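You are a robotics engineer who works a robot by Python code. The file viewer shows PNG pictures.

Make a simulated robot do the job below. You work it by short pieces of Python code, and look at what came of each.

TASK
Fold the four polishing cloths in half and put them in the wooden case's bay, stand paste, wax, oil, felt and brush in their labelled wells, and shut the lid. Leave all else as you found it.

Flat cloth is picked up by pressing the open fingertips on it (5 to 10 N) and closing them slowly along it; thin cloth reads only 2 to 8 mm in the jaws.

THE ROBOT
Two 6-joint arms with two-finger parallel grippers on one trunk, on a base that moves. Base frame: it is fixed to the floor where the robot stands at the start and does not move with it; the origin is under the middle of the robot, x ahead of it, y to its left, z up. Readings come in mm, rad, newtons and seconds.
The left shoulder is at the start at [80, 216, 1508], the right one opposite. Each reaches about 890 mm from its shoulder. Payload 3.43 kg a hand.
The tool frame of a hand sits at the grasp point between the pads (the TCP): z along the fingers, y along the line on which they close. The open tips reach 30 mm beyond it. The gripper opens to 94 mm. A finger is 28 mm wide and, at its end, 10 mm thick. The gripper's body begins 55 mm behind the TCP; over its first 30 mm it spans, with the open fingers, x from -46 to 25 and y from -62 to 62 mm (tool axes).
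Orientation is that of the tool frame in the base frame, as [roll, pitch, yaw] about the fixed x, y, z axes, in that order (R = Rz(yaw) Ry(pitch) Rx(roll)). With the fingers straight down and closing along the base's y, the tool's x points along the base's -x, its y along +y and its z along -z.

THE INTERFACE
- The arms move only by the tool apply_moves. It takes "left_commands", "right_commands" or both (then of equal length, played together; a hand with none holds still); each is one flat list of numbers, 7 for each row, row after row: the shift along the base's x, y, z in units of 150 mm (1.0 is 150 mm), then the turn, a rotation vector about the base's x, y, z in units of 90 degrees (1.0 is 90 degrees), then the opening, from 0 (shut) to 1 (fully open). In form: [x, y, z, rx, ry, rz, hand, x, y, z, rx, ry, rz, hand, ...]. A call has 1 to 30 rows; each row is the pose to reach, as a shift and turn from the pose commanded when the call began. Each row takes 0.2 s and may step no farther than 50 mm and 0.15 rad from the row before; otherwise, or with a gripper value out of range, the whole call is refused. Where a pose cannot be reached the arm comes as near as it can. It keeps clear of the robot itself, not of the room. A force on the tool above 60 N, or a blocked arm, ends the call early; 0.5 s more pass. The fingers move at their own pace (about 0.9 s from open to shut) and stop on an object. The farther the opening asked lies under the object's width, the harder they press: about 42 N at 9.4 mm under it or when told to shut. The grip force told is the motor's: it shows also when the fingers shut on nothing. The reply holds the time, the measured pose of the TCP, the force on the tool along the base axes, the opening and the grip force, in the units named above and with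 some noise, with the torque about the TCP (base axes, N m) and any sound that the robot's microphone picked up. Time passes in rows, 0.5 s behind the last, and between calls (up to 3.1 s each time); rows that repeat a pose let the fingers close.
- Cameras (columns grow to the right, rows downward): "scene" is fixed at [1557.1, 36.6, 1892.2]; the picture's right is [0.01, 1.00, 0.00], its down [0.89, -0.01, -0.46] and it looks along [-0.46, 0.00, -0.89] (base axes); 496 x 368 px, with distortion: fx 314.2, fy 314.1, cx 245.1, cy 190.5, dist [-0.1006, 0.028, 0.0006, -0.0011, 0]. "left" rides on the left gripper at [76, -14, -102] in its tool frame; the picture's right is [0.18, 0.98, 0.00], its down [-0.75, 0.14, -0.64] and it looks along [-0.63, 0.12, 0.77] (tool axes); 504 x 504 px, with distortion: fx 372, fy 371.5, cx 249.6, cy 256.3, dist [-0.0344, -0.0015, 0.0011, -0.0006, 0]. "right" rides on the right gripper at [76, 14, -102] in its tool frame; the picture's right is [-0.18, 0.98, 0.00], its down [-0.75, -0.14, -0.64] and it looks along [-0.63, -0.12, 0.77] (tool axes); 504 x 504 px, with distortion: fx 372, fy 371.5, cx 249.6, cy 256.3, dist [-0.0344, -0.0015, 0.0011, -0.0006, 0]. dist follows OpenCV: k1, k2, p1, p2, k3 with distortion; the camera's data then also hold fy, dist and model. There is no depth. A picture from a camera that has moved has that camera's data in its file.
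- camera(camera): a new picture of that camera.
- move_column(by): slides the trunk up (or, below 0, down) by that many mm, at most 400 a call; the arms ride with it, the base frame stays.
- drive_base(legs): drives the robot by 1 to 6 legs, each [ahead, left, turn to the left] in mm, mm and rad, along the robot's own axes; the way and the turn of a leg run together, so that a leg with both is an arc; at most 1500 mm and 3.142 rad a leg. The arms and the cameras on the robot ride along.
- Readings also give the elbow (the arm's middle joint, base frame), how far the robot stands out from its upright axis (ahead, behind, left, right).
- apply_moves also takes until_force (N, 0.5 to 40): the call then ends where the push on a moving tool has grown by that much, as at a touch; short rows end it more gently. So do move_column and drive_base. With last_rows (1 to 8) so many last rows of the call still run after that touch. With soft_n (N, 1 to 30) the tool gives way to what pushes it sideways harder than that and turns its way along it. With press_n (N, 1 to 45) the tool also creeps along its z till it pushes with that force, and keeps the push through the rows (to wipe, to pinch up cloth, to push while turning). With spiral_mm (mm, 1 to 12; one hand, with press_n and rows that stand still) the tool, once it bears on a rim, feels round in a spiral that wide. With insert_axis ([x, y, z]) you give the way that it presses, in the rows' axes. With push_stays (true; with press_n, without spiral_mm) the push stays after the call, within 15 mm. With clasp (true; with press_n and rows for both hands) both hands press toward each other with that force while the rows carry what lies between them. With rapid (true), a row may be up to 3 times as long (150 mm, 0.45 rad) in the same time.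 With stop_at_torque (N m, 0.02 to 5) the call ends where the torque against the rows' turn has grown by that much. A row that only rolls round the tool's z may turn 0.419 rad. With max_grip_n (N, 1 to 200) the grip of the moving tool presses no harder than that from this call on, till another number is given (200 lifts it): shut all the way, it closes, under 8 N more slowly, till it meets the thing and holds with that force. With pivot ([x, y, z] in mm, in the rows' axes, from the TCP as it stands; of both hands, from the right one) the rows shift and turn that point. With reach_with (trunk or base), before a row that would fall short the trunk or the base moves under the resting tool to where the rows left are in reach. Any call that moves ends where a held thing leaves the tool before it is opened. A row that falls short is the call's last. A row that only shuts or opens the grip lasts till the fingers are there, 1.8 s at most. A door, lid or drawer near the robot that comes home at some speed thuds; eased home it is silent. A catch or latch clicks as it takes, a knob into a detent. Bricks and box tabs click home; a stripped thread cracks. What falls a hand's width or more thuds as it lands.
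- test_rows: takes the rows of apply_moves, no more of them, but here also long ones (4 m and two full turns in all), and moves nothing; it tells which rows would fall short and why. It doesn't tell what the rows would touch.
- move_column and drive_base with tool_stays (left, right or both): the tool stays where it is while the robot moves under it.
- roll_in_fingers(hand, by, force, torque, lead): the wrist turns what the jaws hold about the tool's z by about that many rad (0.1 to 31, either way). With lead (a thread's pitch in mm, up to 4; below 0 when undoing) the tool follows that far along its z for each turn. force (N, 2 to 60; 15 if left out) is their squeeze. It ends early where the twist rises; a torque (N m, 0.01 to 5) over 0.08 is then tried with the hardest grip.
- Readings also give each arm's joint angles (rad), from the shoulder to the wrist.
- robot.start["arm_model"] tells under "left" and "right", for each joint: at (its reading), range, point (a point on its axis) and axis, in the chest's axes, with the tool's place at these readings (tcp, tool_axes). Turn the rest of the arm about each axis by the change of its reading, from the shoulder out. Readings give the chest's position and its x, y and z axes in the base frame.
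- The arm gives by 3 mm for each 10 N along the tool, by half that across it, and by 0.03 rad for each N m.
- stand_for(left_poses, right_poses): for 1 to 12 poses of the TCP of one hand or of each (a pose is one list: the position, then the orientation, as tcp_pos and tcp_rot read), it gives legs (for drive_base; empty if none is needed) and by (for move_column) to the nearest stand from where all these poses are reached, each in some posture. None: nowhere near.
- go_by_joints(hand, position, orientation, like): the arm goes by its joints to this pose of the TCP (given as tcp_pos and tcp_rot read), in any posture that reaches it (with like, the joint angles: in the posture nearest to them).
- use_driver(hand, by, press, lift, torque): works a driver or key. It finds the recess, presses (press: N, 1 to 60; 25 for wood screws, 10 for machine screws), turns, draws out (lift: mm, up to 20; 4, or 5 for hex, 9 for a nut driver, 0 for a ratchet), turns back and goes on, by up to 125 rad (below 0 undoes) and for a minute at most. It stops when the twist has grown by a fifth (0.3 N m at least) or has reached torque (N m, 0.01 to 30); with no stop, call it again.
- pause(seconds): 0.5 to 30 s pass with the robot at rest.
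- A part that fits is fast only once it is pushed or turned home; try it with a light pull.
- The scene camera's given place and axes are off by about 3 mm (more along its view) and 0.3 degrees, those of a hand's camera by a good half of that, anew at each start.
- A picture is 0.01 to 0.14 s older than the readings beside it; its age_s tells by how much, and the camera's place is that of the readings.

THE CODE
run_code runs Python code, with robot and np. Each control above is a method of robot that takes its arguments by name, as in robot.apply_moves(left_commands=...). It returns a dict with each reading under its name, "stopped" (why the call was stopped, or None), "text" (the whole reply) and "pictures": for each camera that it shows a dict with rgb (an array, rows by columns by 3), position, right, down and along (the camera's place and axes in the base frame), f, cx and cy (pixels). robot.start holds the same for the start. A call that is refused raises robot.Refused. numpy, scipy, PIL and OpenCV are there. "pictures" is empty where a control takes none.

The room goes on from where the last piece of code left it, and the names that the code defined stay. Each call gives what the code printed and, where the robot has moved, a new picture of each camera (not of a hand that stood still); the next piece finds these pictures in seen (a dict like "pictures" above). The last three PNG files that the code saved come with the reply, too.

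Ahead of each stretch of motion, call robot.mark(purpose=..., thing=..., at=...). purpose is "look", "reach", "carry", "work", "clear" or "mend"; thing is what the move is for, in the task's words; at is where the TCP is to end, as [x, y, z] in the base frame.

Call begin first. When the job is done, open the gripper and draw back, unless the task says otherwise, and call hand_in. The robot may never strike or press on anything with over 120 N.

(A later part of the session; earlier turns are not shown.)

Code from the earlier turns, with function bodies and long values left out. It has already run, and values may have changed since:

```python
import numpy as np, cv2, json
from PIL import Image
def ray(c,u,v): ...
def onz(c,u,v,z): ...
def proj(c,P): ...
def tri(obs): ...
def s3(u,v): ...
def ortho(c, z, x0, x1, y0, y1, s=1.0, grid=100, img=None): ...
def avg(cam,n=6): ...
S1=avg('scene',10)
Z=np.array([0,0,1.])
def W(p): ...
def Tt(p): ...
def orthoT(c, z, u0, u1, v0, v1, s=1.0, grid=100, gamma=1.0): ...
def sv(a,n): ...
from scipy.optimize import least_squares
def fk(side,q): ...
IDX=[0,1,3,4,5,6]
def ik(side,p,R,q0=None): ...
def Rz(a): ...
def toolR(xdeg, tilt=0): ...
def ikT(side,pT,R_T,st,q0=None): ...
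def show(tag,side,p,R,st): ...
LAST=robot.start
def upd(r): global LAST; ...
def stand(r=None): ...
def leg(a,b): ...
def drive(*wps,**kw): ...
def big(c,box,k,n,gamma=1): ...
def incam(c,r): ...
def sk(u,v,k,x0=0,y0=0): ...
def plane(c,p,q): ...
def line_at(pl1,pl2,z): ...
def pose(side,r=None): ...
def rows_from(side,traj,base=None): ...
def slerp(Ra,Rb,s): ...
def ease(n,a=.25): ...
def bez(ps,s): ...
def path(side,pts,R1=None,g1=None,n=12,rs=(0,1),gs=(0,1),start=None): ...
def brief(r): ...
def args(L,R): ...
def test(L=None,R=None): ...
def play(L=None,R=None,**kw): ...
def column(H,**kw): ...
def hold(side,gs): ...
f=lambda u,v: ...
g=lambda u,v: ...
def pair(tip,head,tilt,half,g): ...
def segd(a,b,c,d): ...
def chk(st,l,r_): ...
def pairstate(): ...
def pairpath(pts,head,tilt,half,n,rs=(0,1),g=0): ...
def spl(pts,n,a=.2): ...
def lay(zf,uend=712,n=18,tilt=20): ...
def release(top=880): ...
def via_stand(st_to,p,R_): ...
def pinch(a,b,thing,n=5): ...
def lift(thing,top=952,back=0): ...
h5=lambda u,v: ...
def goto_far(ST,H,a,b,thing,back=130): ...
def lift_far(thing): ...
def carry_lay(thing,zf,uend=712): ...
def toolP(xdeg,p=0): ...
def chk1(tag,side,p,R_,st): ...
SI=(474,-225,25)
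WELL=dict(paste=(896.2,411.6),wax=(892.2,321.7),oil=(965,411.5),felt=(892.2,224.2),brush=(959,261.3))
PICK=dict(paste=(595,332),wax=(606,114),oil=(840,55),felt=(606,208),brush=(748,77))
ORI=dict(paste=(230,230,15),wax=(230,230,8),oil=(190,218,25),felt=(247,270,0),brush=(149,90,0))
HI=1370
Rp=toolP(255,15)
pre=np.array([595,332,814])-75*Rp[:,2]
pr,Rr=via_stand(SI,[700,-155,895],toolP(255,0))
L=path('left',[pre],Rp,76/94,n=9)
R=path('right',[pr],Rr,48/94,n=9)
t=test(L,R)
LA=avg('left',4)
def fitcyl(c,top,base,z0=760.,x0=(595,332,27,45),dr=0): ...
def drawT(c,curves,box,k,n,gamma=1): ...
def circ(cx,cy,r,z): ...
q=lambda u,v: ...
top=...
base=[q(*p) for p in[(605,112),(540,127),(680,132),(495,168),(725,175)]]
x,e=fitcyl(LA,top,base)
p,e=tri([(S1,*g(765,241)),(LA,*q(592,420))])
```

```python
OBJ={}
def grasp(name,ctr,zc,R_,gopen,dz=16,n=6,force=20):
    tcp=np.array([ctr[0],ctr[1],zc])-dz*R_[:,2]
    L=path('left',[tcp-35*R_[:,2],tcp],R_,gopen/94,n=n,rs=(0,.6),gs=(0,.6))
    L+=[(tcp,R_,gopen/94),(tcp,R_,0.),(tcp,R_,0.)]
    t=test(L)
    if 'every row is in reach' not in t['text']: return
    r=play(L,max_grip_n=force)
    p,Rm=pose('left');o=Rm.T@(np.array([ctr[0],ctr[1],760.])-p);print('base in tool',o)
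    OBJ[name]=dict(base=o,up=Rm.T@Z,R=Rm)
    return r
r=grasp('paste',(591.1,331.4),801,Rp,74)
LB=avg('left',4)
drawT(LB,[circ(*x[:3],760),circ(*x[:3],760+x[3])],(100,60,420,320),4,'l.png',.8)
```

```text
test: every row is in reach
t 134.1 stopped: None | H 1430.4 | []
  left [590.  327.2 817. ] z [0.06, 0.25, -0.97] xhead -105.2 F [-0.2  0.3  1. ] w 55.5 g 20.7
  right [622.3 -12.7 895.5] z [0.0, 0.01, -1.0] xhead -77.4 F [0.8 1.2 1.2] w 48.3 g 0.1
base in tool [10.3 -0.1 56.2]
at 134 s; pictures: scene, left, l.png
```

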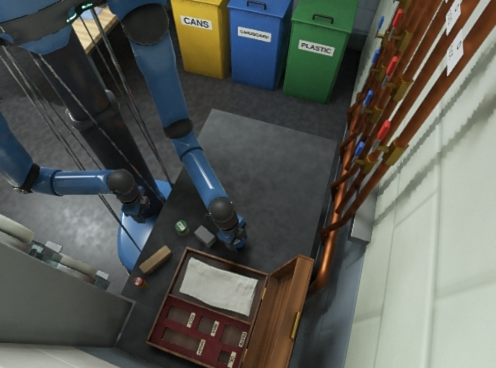

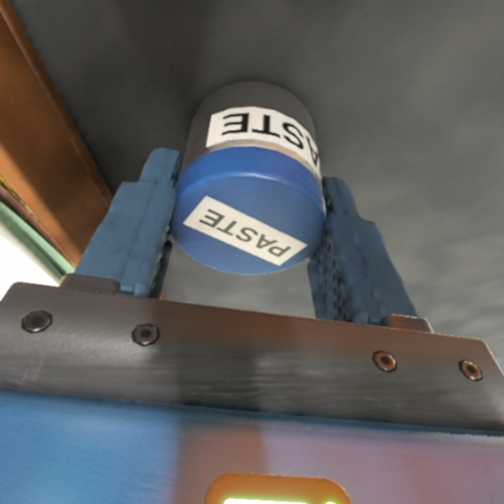

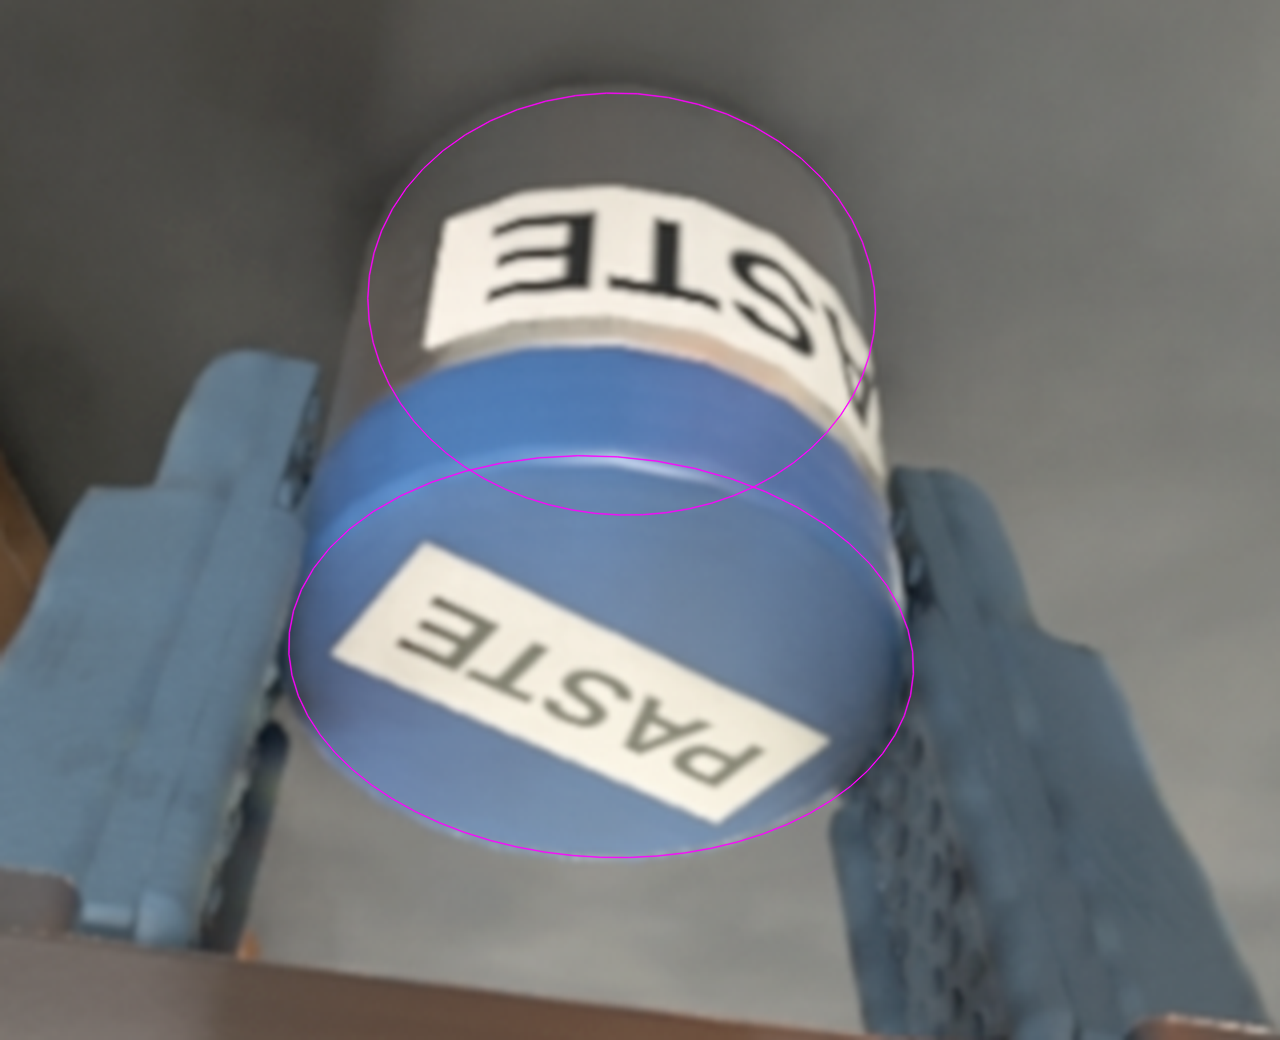

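```python
robot.mark(purpose='carry',thing='paste',at=W([894,408,825]).tolist())
p,Rm=pose('left')
L=path('left',[p+[0,0,128]],Rp,0,n=7)
t=test(L)
if 'every row is in reach' in t['text']:
    play(L);r=drive(SI)
    if not r['stopped']:
        column(HI);brief(LAST)
        Rw=toolP(228,15)
        def tcp_for(name,xy,zb,R_): return np.array([xy[0],xy[1],zb])-R_@OBJ[name]['base']
        p,_=pose('left');tg=tcp_for('paste',WELL['paste'],812,Rw)
        L=path('left',[[tg[0]-8,tg[1]-30,p[2]+5],tg],Rw,0,n=10)
        t=test(L)
        if 'every row is in reach' in t['text']: play(L)
LC=avg('left',4)
def rect(c,a,b,z,ang=0):
    P_=np.array([[-a,-b],[a,-b],[a,b],[-a,b],[-a,-b]])/2;P_=np.concatenate([np.linspace(P_[i],P_[i+1],8) for i in range(4)])
    P_=P_@Rz(np.radians(ang))[:2,:2].T+np.array(c[:2]);return np.c_[P_,np.full(len(P_),z)]
def held(name):
    p,Rm=pose('left');return p+Rm@OBJ[name]['base'],Rm@OBJ[name]['up']
b_,up=held('paste');print(b_,np.round(up,3).tolist())
drawT(LC,[circ(b_[0],b_[1],28,b_[2]),circ(b_[0],b_[1],28,b_[2]+51.4),rect(WELL['paste'],59.5,59.5,786),rect(WELL['oil'],33,33,786)],(60,0,440,300),4,'l.png',.8)
```

```text
test: every row is in reach
t 136.0 stopped: None | H 1430.4 | []
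  left [589.6 327.5 944.8] z [0.07, 0.25, -0.97] xhead -105.1 F [ 0.9 -0.4 -3.5] w 55.5 g 20.7
  right [622.4 -12.6 895.5] z [0.0, 0.01, -1.0] xhead -77.4 F [0.6 1.3 1.3] w 48.3 g 0.1
drive [[-13.83, -47.62, -0.48]] None -> [ 473.4 -222.3   25.  1430.4]
column None [ 473.6 -224.3   25.  1370.3]
t 139.2 stopped: None | H 1370.3 | []
  left [828.5 162.6 884.9] z [0.18, 0.19, -0.97] xhead -132.7 F [ 1.1  0.1 -1.7] w 55.5 g 20.6
  right [ 699.3 -154.   835.3] z [0.0, 0.0, -1.0] xhead -105.1 F [-0.7  0.5  1.9] w 48.3 g 0.0
test: every row is in reach
t 141.6 stopped: None | H 1370.3 | []
  left [893.4 408.6 868.7] z [0.17, 0.19, -0.97] xhead -132.3 F [ 0.8 -1.1 -2.3] w 55.5 g 20.5
  right [ 699.5 -154.   834.9] z [0.0, 0.0, -1.0] xhead -105.1 F [-0.6  0.5  2. ] w 48.3 g 0.0
[896.4 411.9 811.7] [-0.003, -0.001, 1.0]
at 142 s; pictures: scene, right, left, l.png
```

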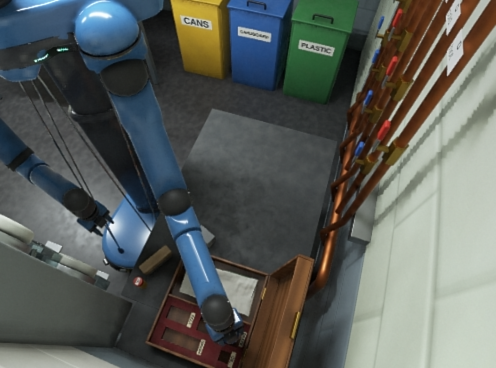

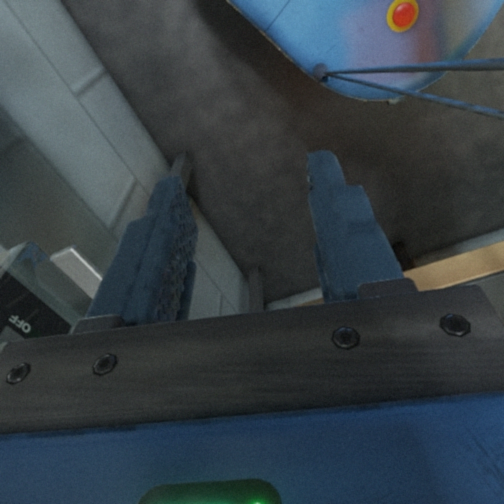

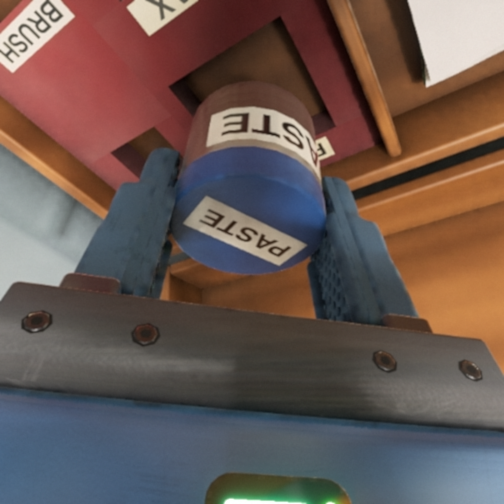

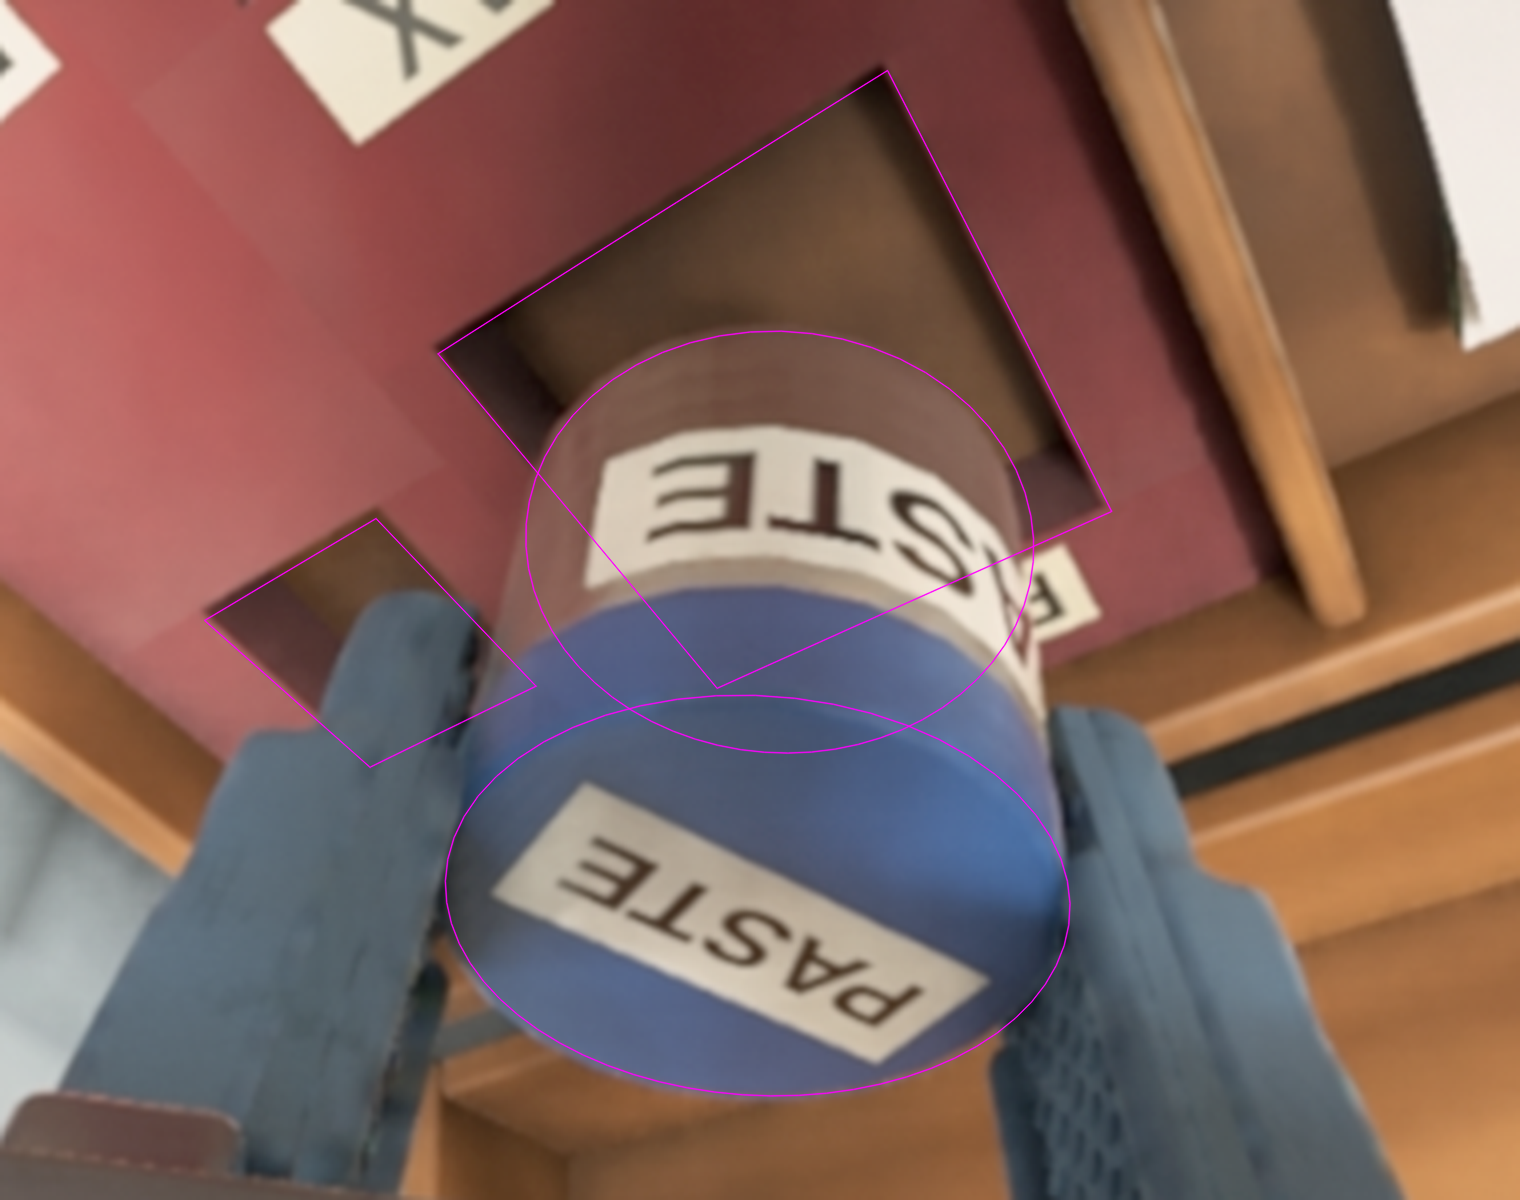

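```python
def lower(name,xy,R_,zb=764,n=8,f=6):
    b_,_=held(name)
    tg=tcp_for(name,xy,zb,R_);mid=tcp_for(name,xy,b_[2]-6,R_)
    L=path('left',[mid,mid*.6+tg*.4,tg],R_,0,n=n,rs=(0,.3))
    r=play(L,until_force=f);b_,up=held(name);print('base',b_,np.round(up,3).tolist());return r
r=lower('paste',(896.2,411.4),Rw)
```

```text
t 144.7 stopped: stopped in row 8 (left hand): the force on the tool changed by as much as was asked; the commanded pose now lies on the row's line, as far along as the tool got | H 1370.3 | []
  left [893.2 407.8 824.9] z [0.17, 0.19, -0.97] xhead -131.9 F [ 0.5 -0.9 -0.6] w 55.5 g 20.8
  right [ 699.3 -154.2  835. ] z [0.0, 0.0, -1.0] xhead -105.1 F [ 0.3 -0.6  2.2] w 48.3 g 0.1
base [896.3 411.2 767.9] [-0.005, -0.002, 1.0]
at 145 s; pictures: scene, left
```

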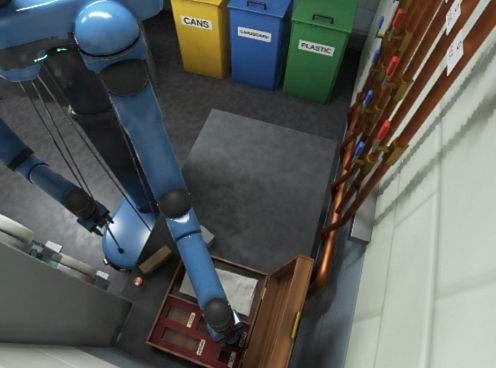

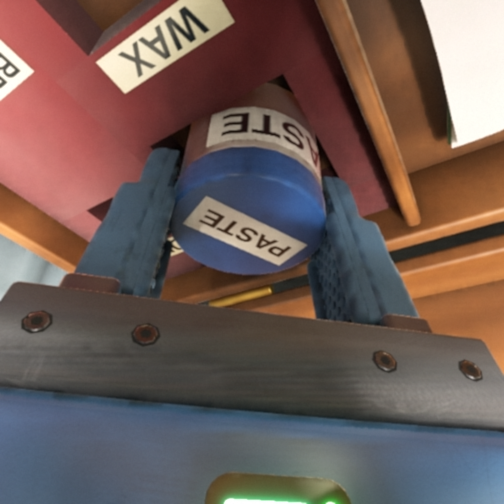

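```python
def letgo_and_go(name,w_open,nxt,pre,Rn,gn,at,n=12,up=55,mid=None):
    p,Rm=pose('left')
    robot.mark(purpose='clear',thing=name,at=W(p+[0,0,up]).tolist())
    top=p+[0,0,up]
    L=[(p,Rm,w_open/94),(p,Rm,w_open/94)]+[(p+[0,0,up*s],Rm,w_open/94) for s in(.15,.5,1)]
    play(L)
    pic=avg('left',3)
    robot.mark(purpose='reach',thing=nxt,at=W(at).tolist())
    L=path('left',([mid] if mid is not None else [])+[pre],Rn,gn/94,n=n)
    t=test(L)
    if 'every row is in reach' in t['text']: play(L)
    return pic
Rx=toolP(228,8);pre=np.array([605,114,818])-68*Rx[:,2]
pic=letgo_and_go('paste',66,'wax',pre,Rx,62,[605,114,818],n=12)
LD=avg('left',4);big(pic,(0,0,504,320),2,'p.png');big(LD,(60,0,440,300),3,'l.png')
```

```text
t 146.5 stopped: None | H 1370.3 | []
  left [892.2 407.3 879.6] z [0.17, 0.2, -0.97] xhead -131.8 F [ 0.6 -0.5 -3. ] w 66.1 g 0.0
  right [ 699.4 -154.2  834.9] z [0.0, 0.0, -1.0] xhead -105.1 F [ 0.3 -0.6  2.1] w 48.3 g 0.0
test: every row is in reach
t 149.4 stopped: None | H 1370.3 | []
  left [599.4 107.9 884.8] z [0.09, 0.11, -0.99] xhead -131.8 F [ 1.3  0.6 -1.7] w 63.5 g 0.0
  right [ 699.4 -154.1  834.9] z [0.0, 0.0, -1.0] xhead -105.1 F [ 0.5 -0.3  2.4] w 48.3 g 0.1
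at 149 s; pictures: scene, left, p.png, l.png
```

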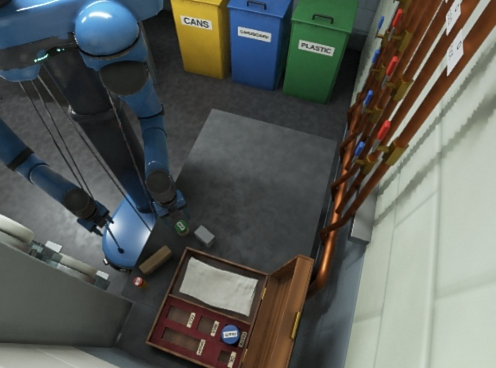

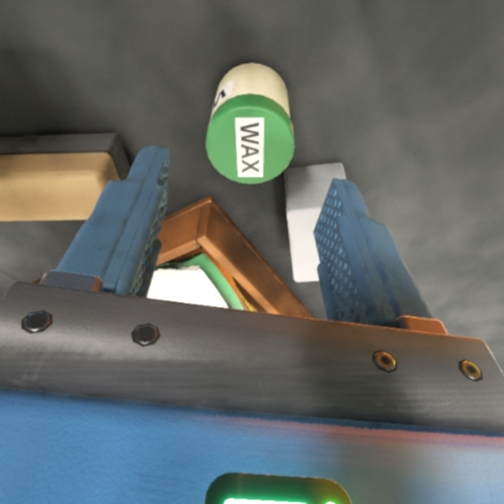

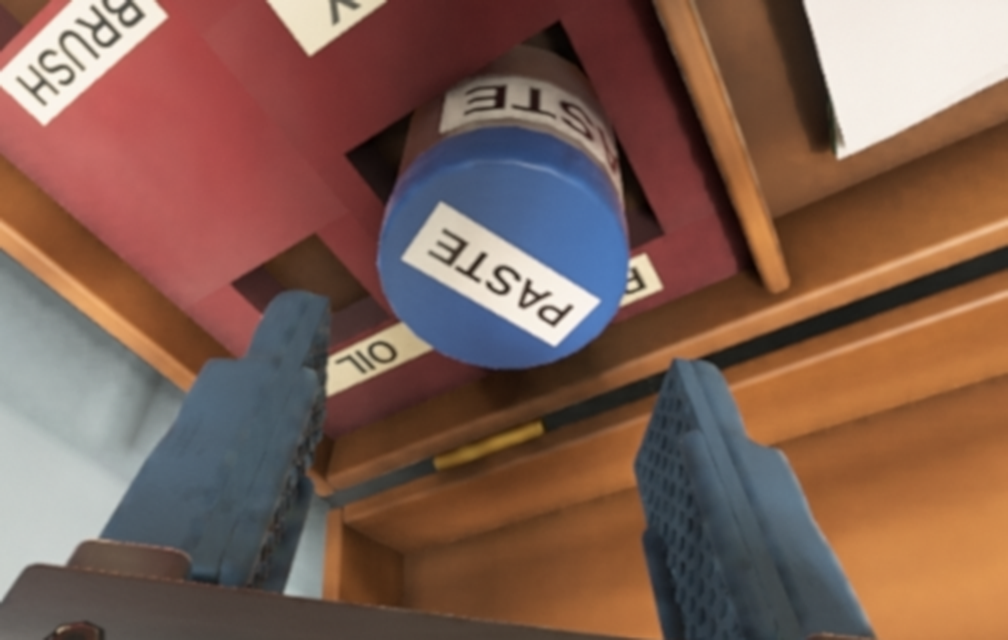

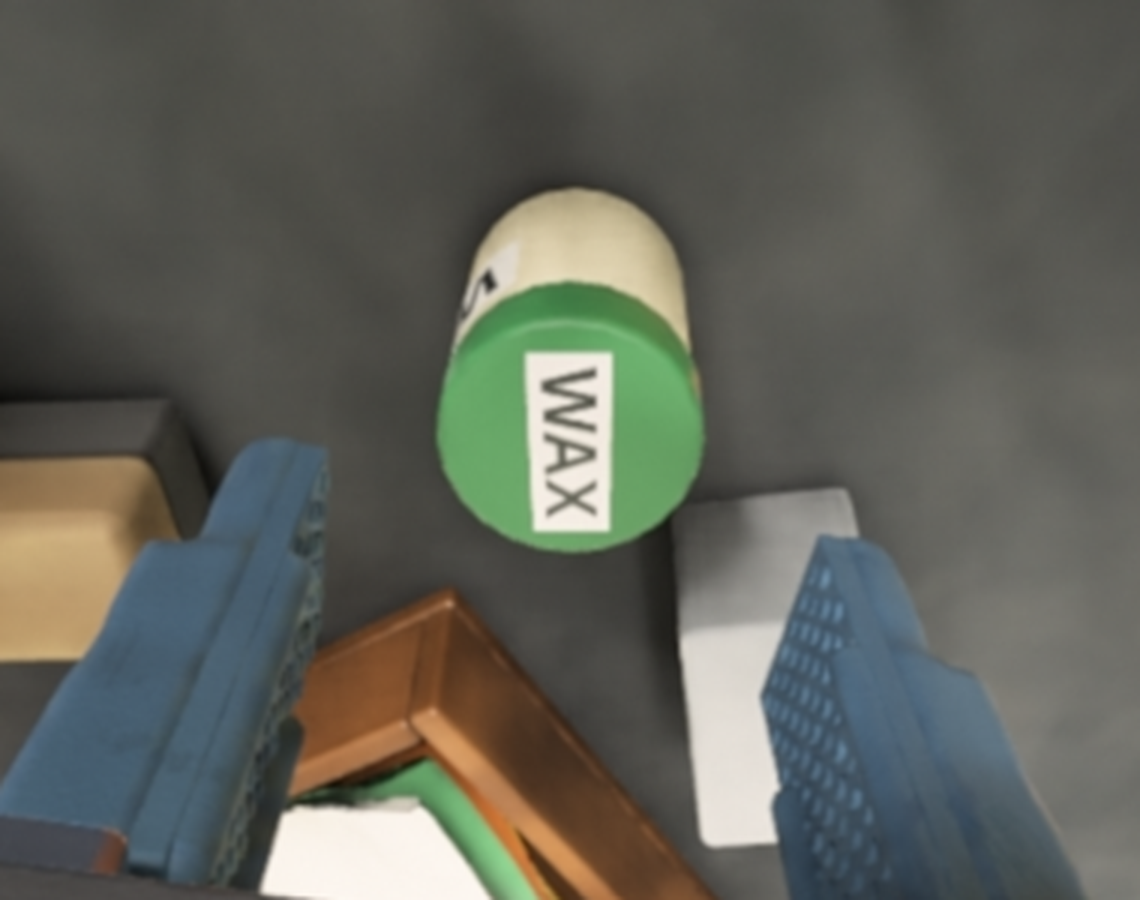

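```python
top=[q(*p) for p in[(437,435),(452,490),(500,533),(570,552),(640,535),(688,490),(705,435),(572,320),(640,337),(505,335)]]
base=[q(*p) for p in[(575,187),(530,198),(620,198),(495,226),(660,230)]]
x,e=fitcyl(LD,top,base,x0=(606,114,22,50));print(x,e)
drawT(LD,[circ(*x[:3],760),circ(*x[:3],760+x[3])],(170,30,350,200),6,'l.png',.8)
```

```text
[606.8 116.1  21.9  51.7] [ 0.1  0.3 -0.1 -0.1 -0.1 -0.   0.4 -0.1  0.1 -0.2  0.4  0.1 -0.  -0.3 -0.5]
at 149 s; pictures: l.png
```

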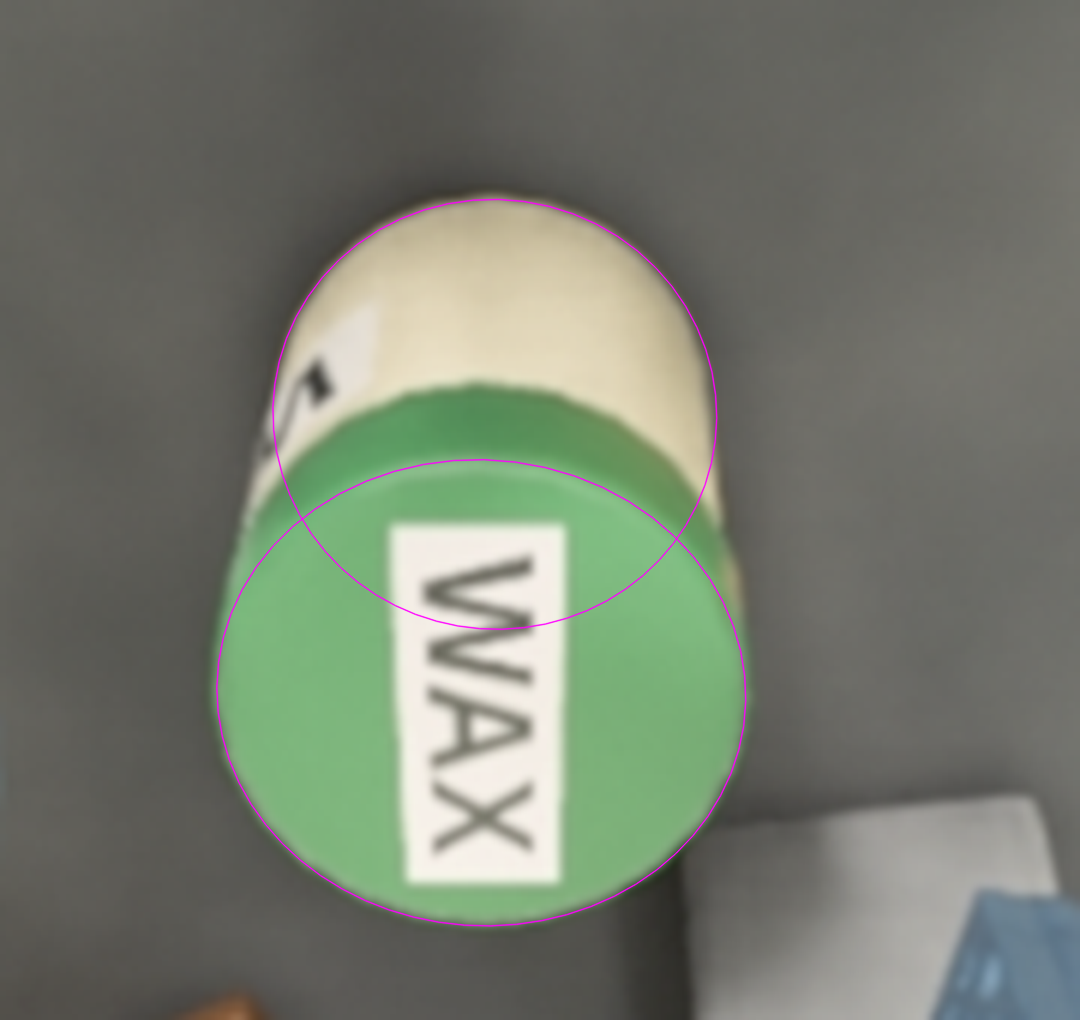

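```python
def carry(name,R_,zb=812,zc=835,n=14,via=None,rs=(.25,.9)):
    p,Rm=pose('left');tg=tcp_for(name,WELL[name],zb,R_);dz=zc-760
    robot.mark(purpose='carry',thing=name,at=W(tcp_for(name,WELL[name],768,R_)).tolist())
    d=tg-p;d[2]=0
    pts=[p,p+[0,0,dz*.45],p+d*.06+[0,0,dz*.88]]+([p+d*.5+[0,0,dz]] if via is None else [np.r_[via,p[2]+dz]])+[p+d*.92+[0,0,(dz+tg[2]-p[2])/2+3],tg]
    P_=spl(pts,n);s=ease(n,.2)
    L=[(a,slerp(Rm,R_,float(np.clip((k-rs[0])/(rs[1]-rs[0]),0,1))),0) for a,k in zip(P_,s)]
    print(np.array([a+R__@OBJ[name]['base'] for a,R__,_ in L]).round().tolist())
    t=test(L)
    if 'every row is in reach' in t['text']: return play(L)
r=grasp('wax',(606.6,115.9),800,Rx,62)
if r and 41<r['left_gripper_width']<47:
    carry('wax',Rx)
LE=avg('left',4);b_,up=held('wax');print(b_,np.round(up,3).tolist())
drawT(LE,[circ(b_[0],b_[1],22,b_[2]),circ(b_[0],b_[1],22,b_[2]+51.7),rect(WELL['wax'],47.5,47.5,786),rect(WELL['brush'],39,123.5,786)],(60,0,440,300),4,'l.png',.8)
```

```text
test: every row is in reach
t 152.8 stopped: None | H 1370.3 | []
  left [604.6 114.4 815.9] z [0.09, 0.1, -0.99] xhead -132.1 F [-0.7 -0.9 -0.1] w 42.2 g 21.0
  right [ 699.4 -154.2  835. ] z [0.0, 0.0, -1.0] xhead -105.1 F [ 0.6 -0.3  2.3] w 48.3 g 0.0
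base in tool [ 5.2 -0.2 55.7]
[[606.0, 115.0, 767.0], [606.0, 115.0, 786.0], [616.0, 123.0, 816.0], [638.0, 139.0, 837.0], [666.0, 159.0, 844.0], [696.0, 180.0, 843.0], [728.0, 204.0, 838.0], [760.0, 227.0, 835.0], [791.0, 249.0, 835.0], [821.0, 270.0, 836.0], [849.0, 291.0, 834.0], [874.0, 308.0, 824.0], [888.0, 318.0, 815.0], [892.0, 322.0, 812.0]]
test: every row is in reach
t 156.2 stopped: None | H 1370.3 | []
  left [890.8 319.7 867.4] z [0.1, 0.11, -0.99] xhead -132.2 F [ 0.3 -0.5 -1.6] w 42.2 g 19.9
  right [ 699.3 -154.1  834.9] z [0.0, 0.0, -1.0] xhead -105.1 F [ 0.7 -0.6  2.2] w 48.3 g 0.0
[892.9 321.6 811.5] [-0.002, -0.007, 1.0]
at 156 s; pictures: scene, left, l.png
```

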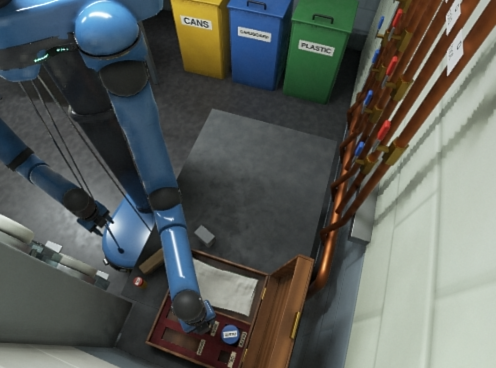

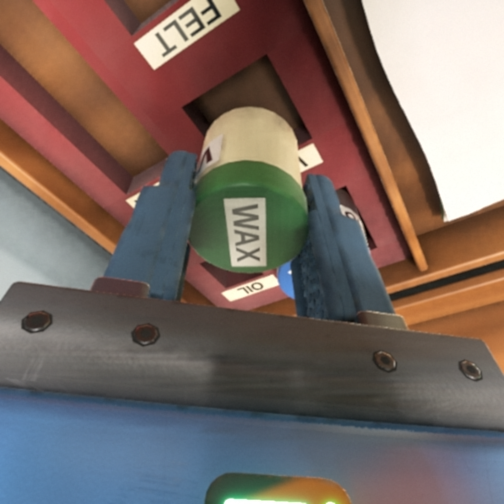

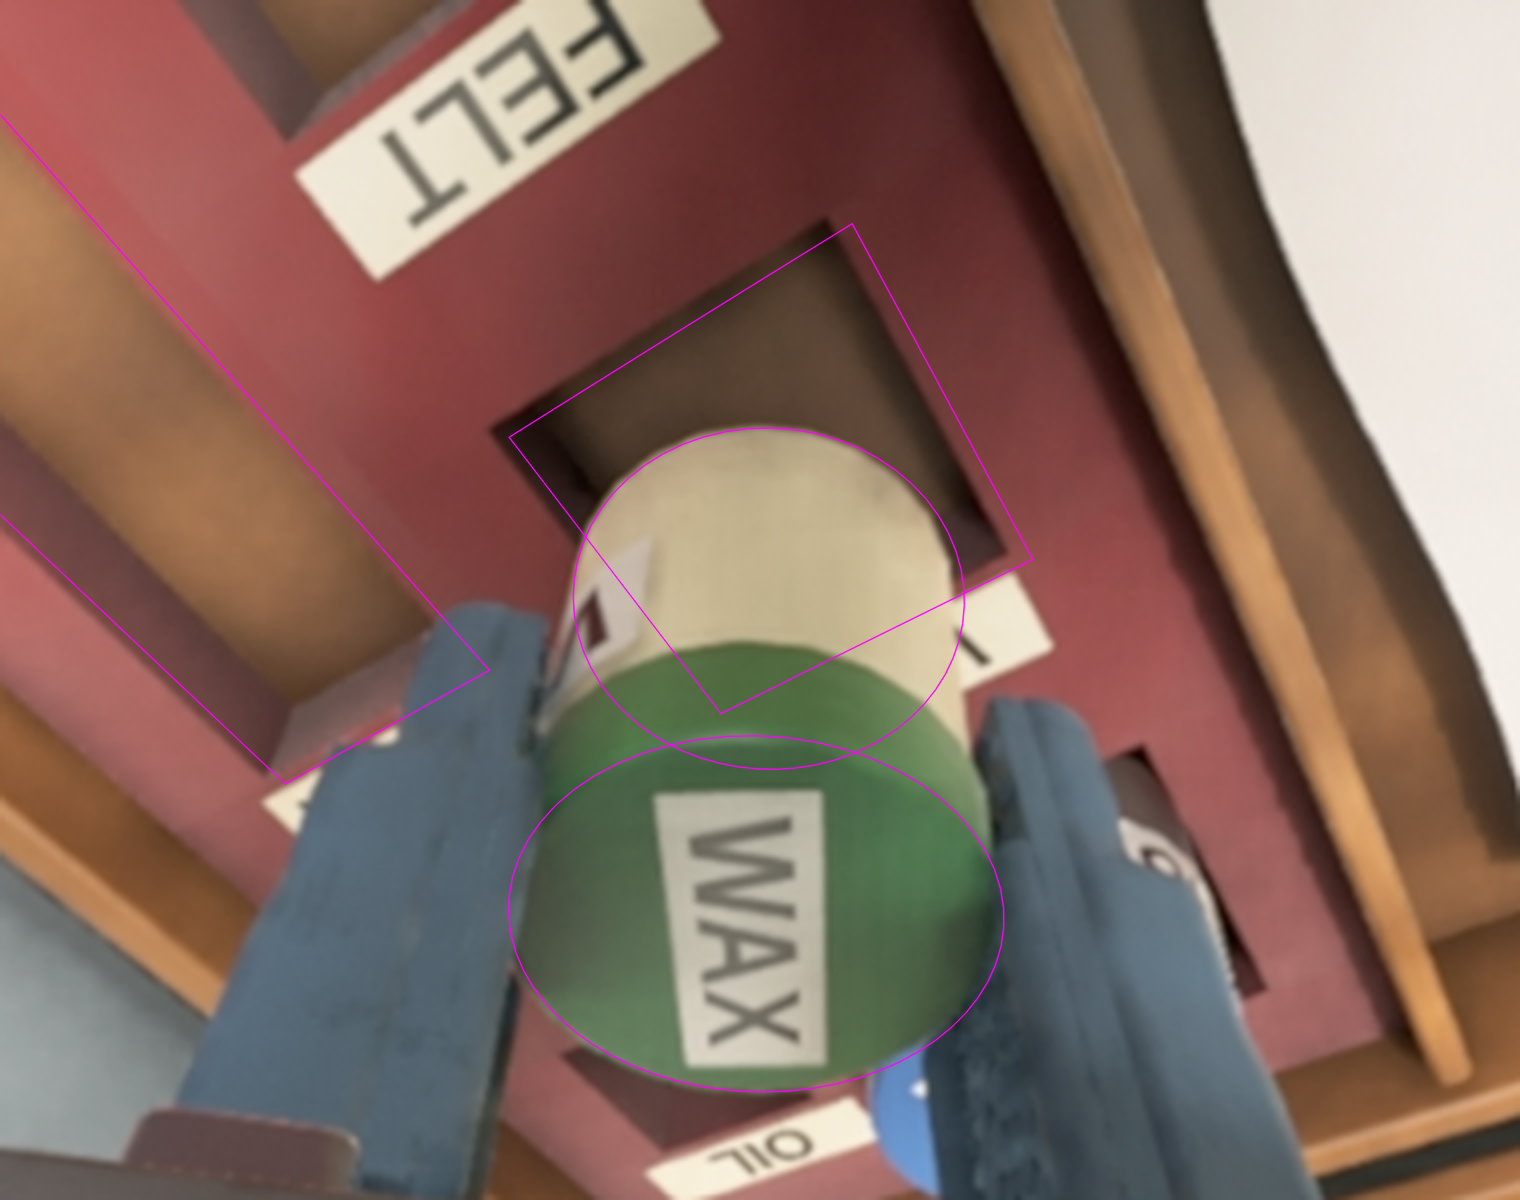

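```python
q4=lambda u,v:sk(u,v,4,60,0)
cs=np.array([Tt(onz(LE,*q4(*p),786)) for p in[(827,218),(490,430),(1007,551),(288,139),(270,774)]]);print(cs)
ctr=(cs[1]+cs[2])[:2]/2;print(ctr)
# jar's own offset in the same picture (label centre on the lid)
print(Tt(onz(LE,*q4(746,937),b_[2]+51.7)),b_)
WELL['wax']=tuple(ctr+[-.3,.3])
r=lower('wax',WELL['wax'],Rx)
```

```text
[[870.5 296.1 786. ]
 [917.3 296.1 786. ]
 [870.7 342.8 786. ]
 [915.2 259.5 786. ]
 [979.1 320.6 786. ]]
[894.  319.4]
[893.8 321.4 863.2] [892.9 321.6 811.5]
t 159.2 stopped: stopped in row 8 (left hand): the force on the tool changed by as much as was asked; the commanded pose now lies on the row's line, as far along as the tool got | H 1370.3 | []
  left [891.8 317.8 823.8] z [0.09, 0.11, -0.99] xhead -131.6 F [1.1 0.4 0.7] w 42.2 g 19.2
  right [ 699.3 -154.1  834.9] z [0.0, 0.0, -1.0] xhead -105.1 F [-0.1  0.1  1.7] w 48.3 g 0.1
base [893.9 319.7 767.9] [-0.002, -0.007, 1.0]
at 159 s; pictures: scene, left
```

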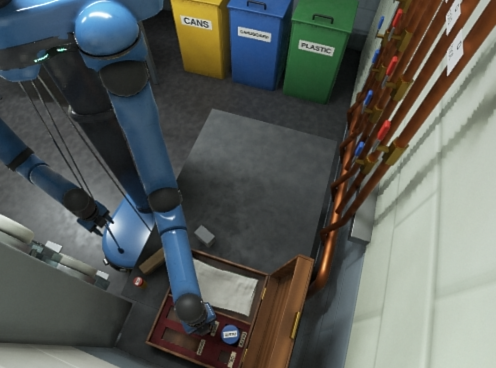

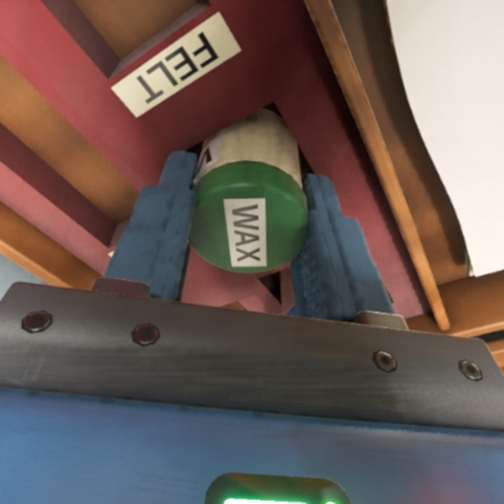

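```python
RP=avg('right',3)
for sp in[(618,508),(322,340)]:
    p,e=tri([(S1,*sk(*sp,6,0,190)),(RP,78,270)]);print('panel block',Tt(p),e)
Ro=toolP(195,25);pre=np.array([833,53,828])-70*Ro[:,2];print(pre)
pic=letgo_and_go('wax',54,'oil',pre,Ro,50,[833,53,828],n=10,mid=[835,190,895])
LF=avg('left',4);big(pic,(0,0,504,320),2,'p.png');big(LF,(60,0,440,300),3,'l.png')
```

```text
panel block [ 858.4 -113.9  736.9] [0.5, 0.5]
panel block [ 797.4 -210.9  868.5] [62.5, 62.5]
[804.4  45.3 891.4]
t 161.0 stopped: None | H 1370.3 | []
  left [891.7 317.9 878.5] z [0.09, 0.1, -0.99] xhead -131.7 F [ 1.7  0.8 -2.1] w 54.3 g 0.1
  right [ 699.4 -154.2  834.9] z [0.0, 0.0, -1.0] xhead -105.1 F [-0.2  0.2  1.7] w 48.3 g 0.1
test: every row is in reach
t 163.4 stopped: None | H 1370.3 | []
  left [804.3  45.3 891.8] z [0.41, 0.11, -0.91] xhead -165.0 F [ 0.7  0.4 -1.1] w 51.3 g 0.0
  right [ 699.4 -154.1  834.9] z [0.0, 0.0, -1.0] xhead -105.1 F [-0.1  0.2  1.7] w 48.3 g 0.0
at 163 s; pictures: scene, left, p.png, l.png
```

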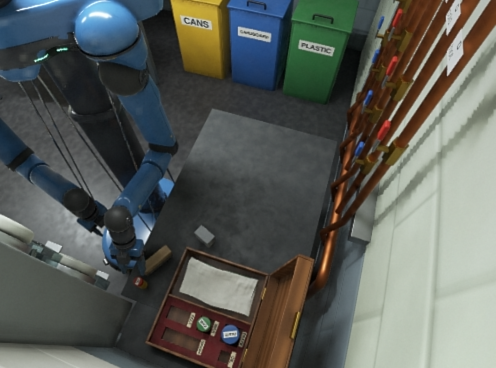

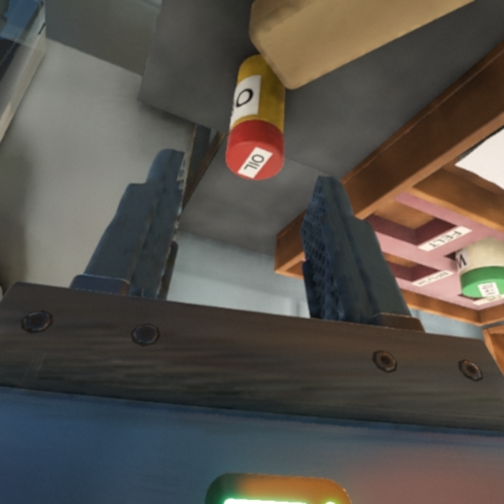

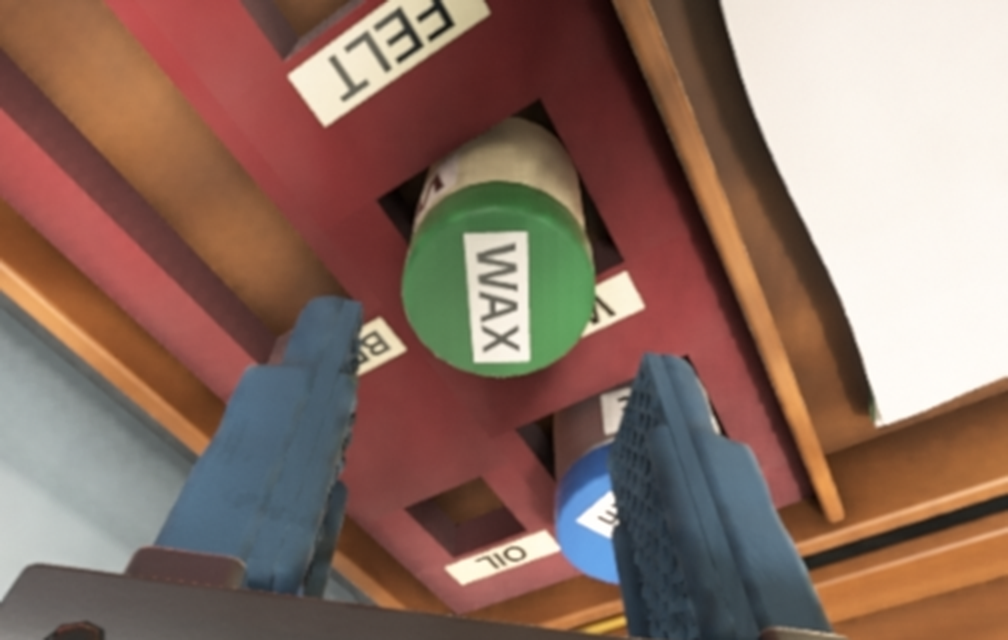

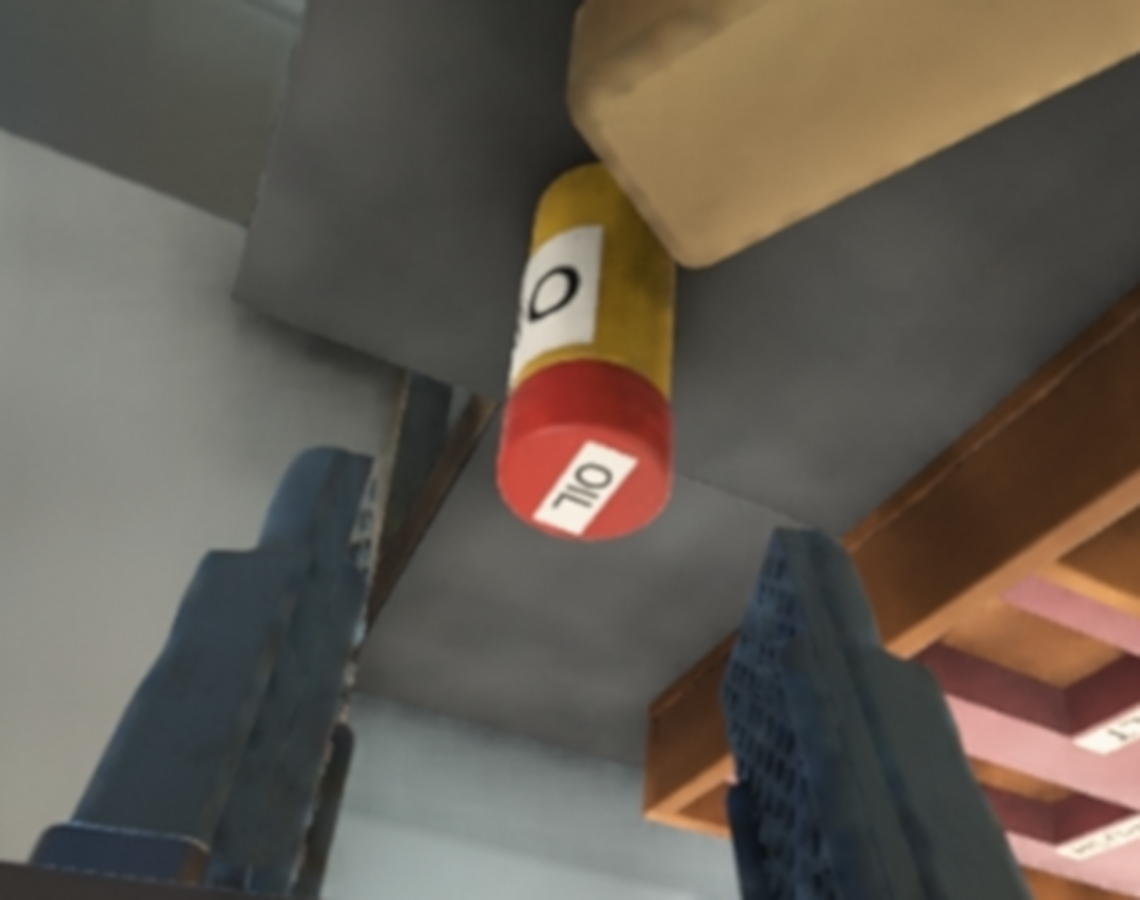

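```python
top=[q(*p) for p in[(497,470),(516,515),(585,541),(650,521),(672,482),(580,424),(535,433),(635,437)]]
base=[q(*p) for p in[(597,164),(580,166),(565,173),(545,193)]]
x,e=fitcyl(LF,top,base,x0=(842,55,14,60));print(x,e)
p,e=tri([(S1,*g(168,489)),(LF,*q(585,487))]);print(Tt(p),e)
drawT(LF,[circ(*x[:3],760),circ(*x[:3],760+x[3])],(190,30,330,200),6,'l.png',.8)
print([Tt(onz(LF,*q(*p),760)) for p in[(233,295),(500,400),(355,690)]])
```

```text
[842.1  59.9  15.2  65. ] [ 0.1  0.1  0.3 -0.5  0.1  0.1 -0.2  0.2 -0.   0.2  0.  -0.4]
[843.3  58.5 825.6] [2.1, 2.1]
[array([895. ,  -5.5, 760. ]), array([896.1,  58.2, 760. ]), array([1056. ,   64.9,  760. ])]
at 163 s; pictures: l.png
```

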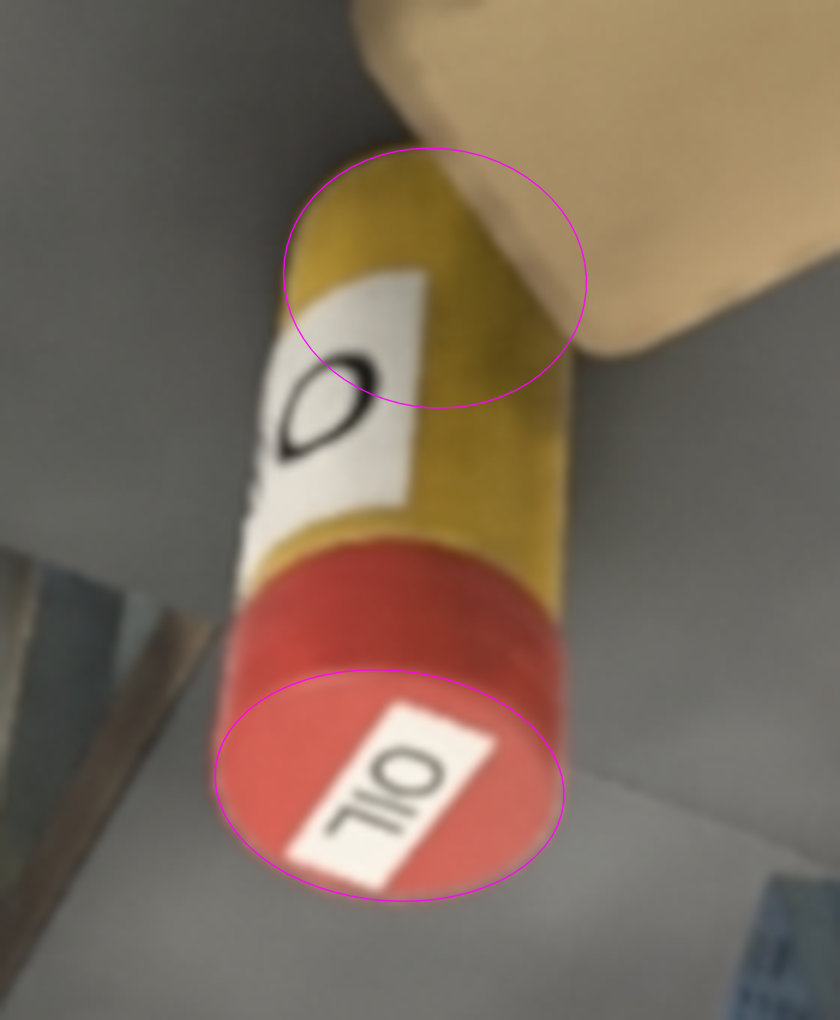

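```python
r=grasp('oil',(842,59.7),813,Ro,48,dz=12,force=15)
LG=avg('left',4)
Ro2=toolP(220,25)
if r and 26<r['left_gripper_width']<33:
    carry('oil',Ro2,zb=815,zc=848,n=15,via=[900,240])
LH=avg('left',4);b_,up=held('oil');print(b_,np.round(up,3).tolist())
drawT(LH,[circ(b_[0],b_[1],15,b_[2]),circ(b_[0],b_[1],15,b_[2]+65),rect(WELL['oil'],33,33,786)],(130,0,380,300),4,'l.png',.8)
```

```text
test: every row is in reach
t 167.2 stopped: None | H 1370.3 | []
  left [837.1  58.7 823.5] z [0.41, 0.11, -0.91] xhead -165.3 F [ 0.5 -1.6 -0.6] w 28.5 g 12.9
  right [ 699.4 -154.1  835. ] z [0.0, 0.0, -1.0] xhead -105.1 F [-0.   0.1  1.7] w 48.3 g 0.1
base in tool [22.3 -0.3 59.7]
[[842.0, 59.0, 766.0], [841.0, 58.0, 785.0], [844.0, 65.0, 814.0], [851.0, 86.0, 842.0], [861.0, 115.0, 856.0], [873.0, 150.0, 858.0], [886.0, 187.0, 855.0], [899.0, 226.0, 849.0], [912.0, 264.0, 847.0], [925.0, 300.0, 848.0], [938.0, 335.0, 848.0], [949.0, 367.0, 841.0], [958.0, 392.0, 829.0], [963.0, 407.0, 819.0], [965.0, 412.0, 815.0]]
test: every row is in reach
t 170.6 stopped: None | H 1370.3 | []
  left [961.1 408.1 878.7] z [0.33, 0.27, -0.9] xhead -140.2 F [-0.1 -2.5 -1.6] w 28.5 g 12.3
  right [ 699.4 -154.1  834.9] z [0.0, 0.0, -1.0] xhead -105.1 F [-0.2  0.2  1.7] w 48.3 g 0.0
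[965.4 411.2 815.2] [-0.004, -0.001, 1.0]
at 171 s; pictures: scene, left, l.png
```

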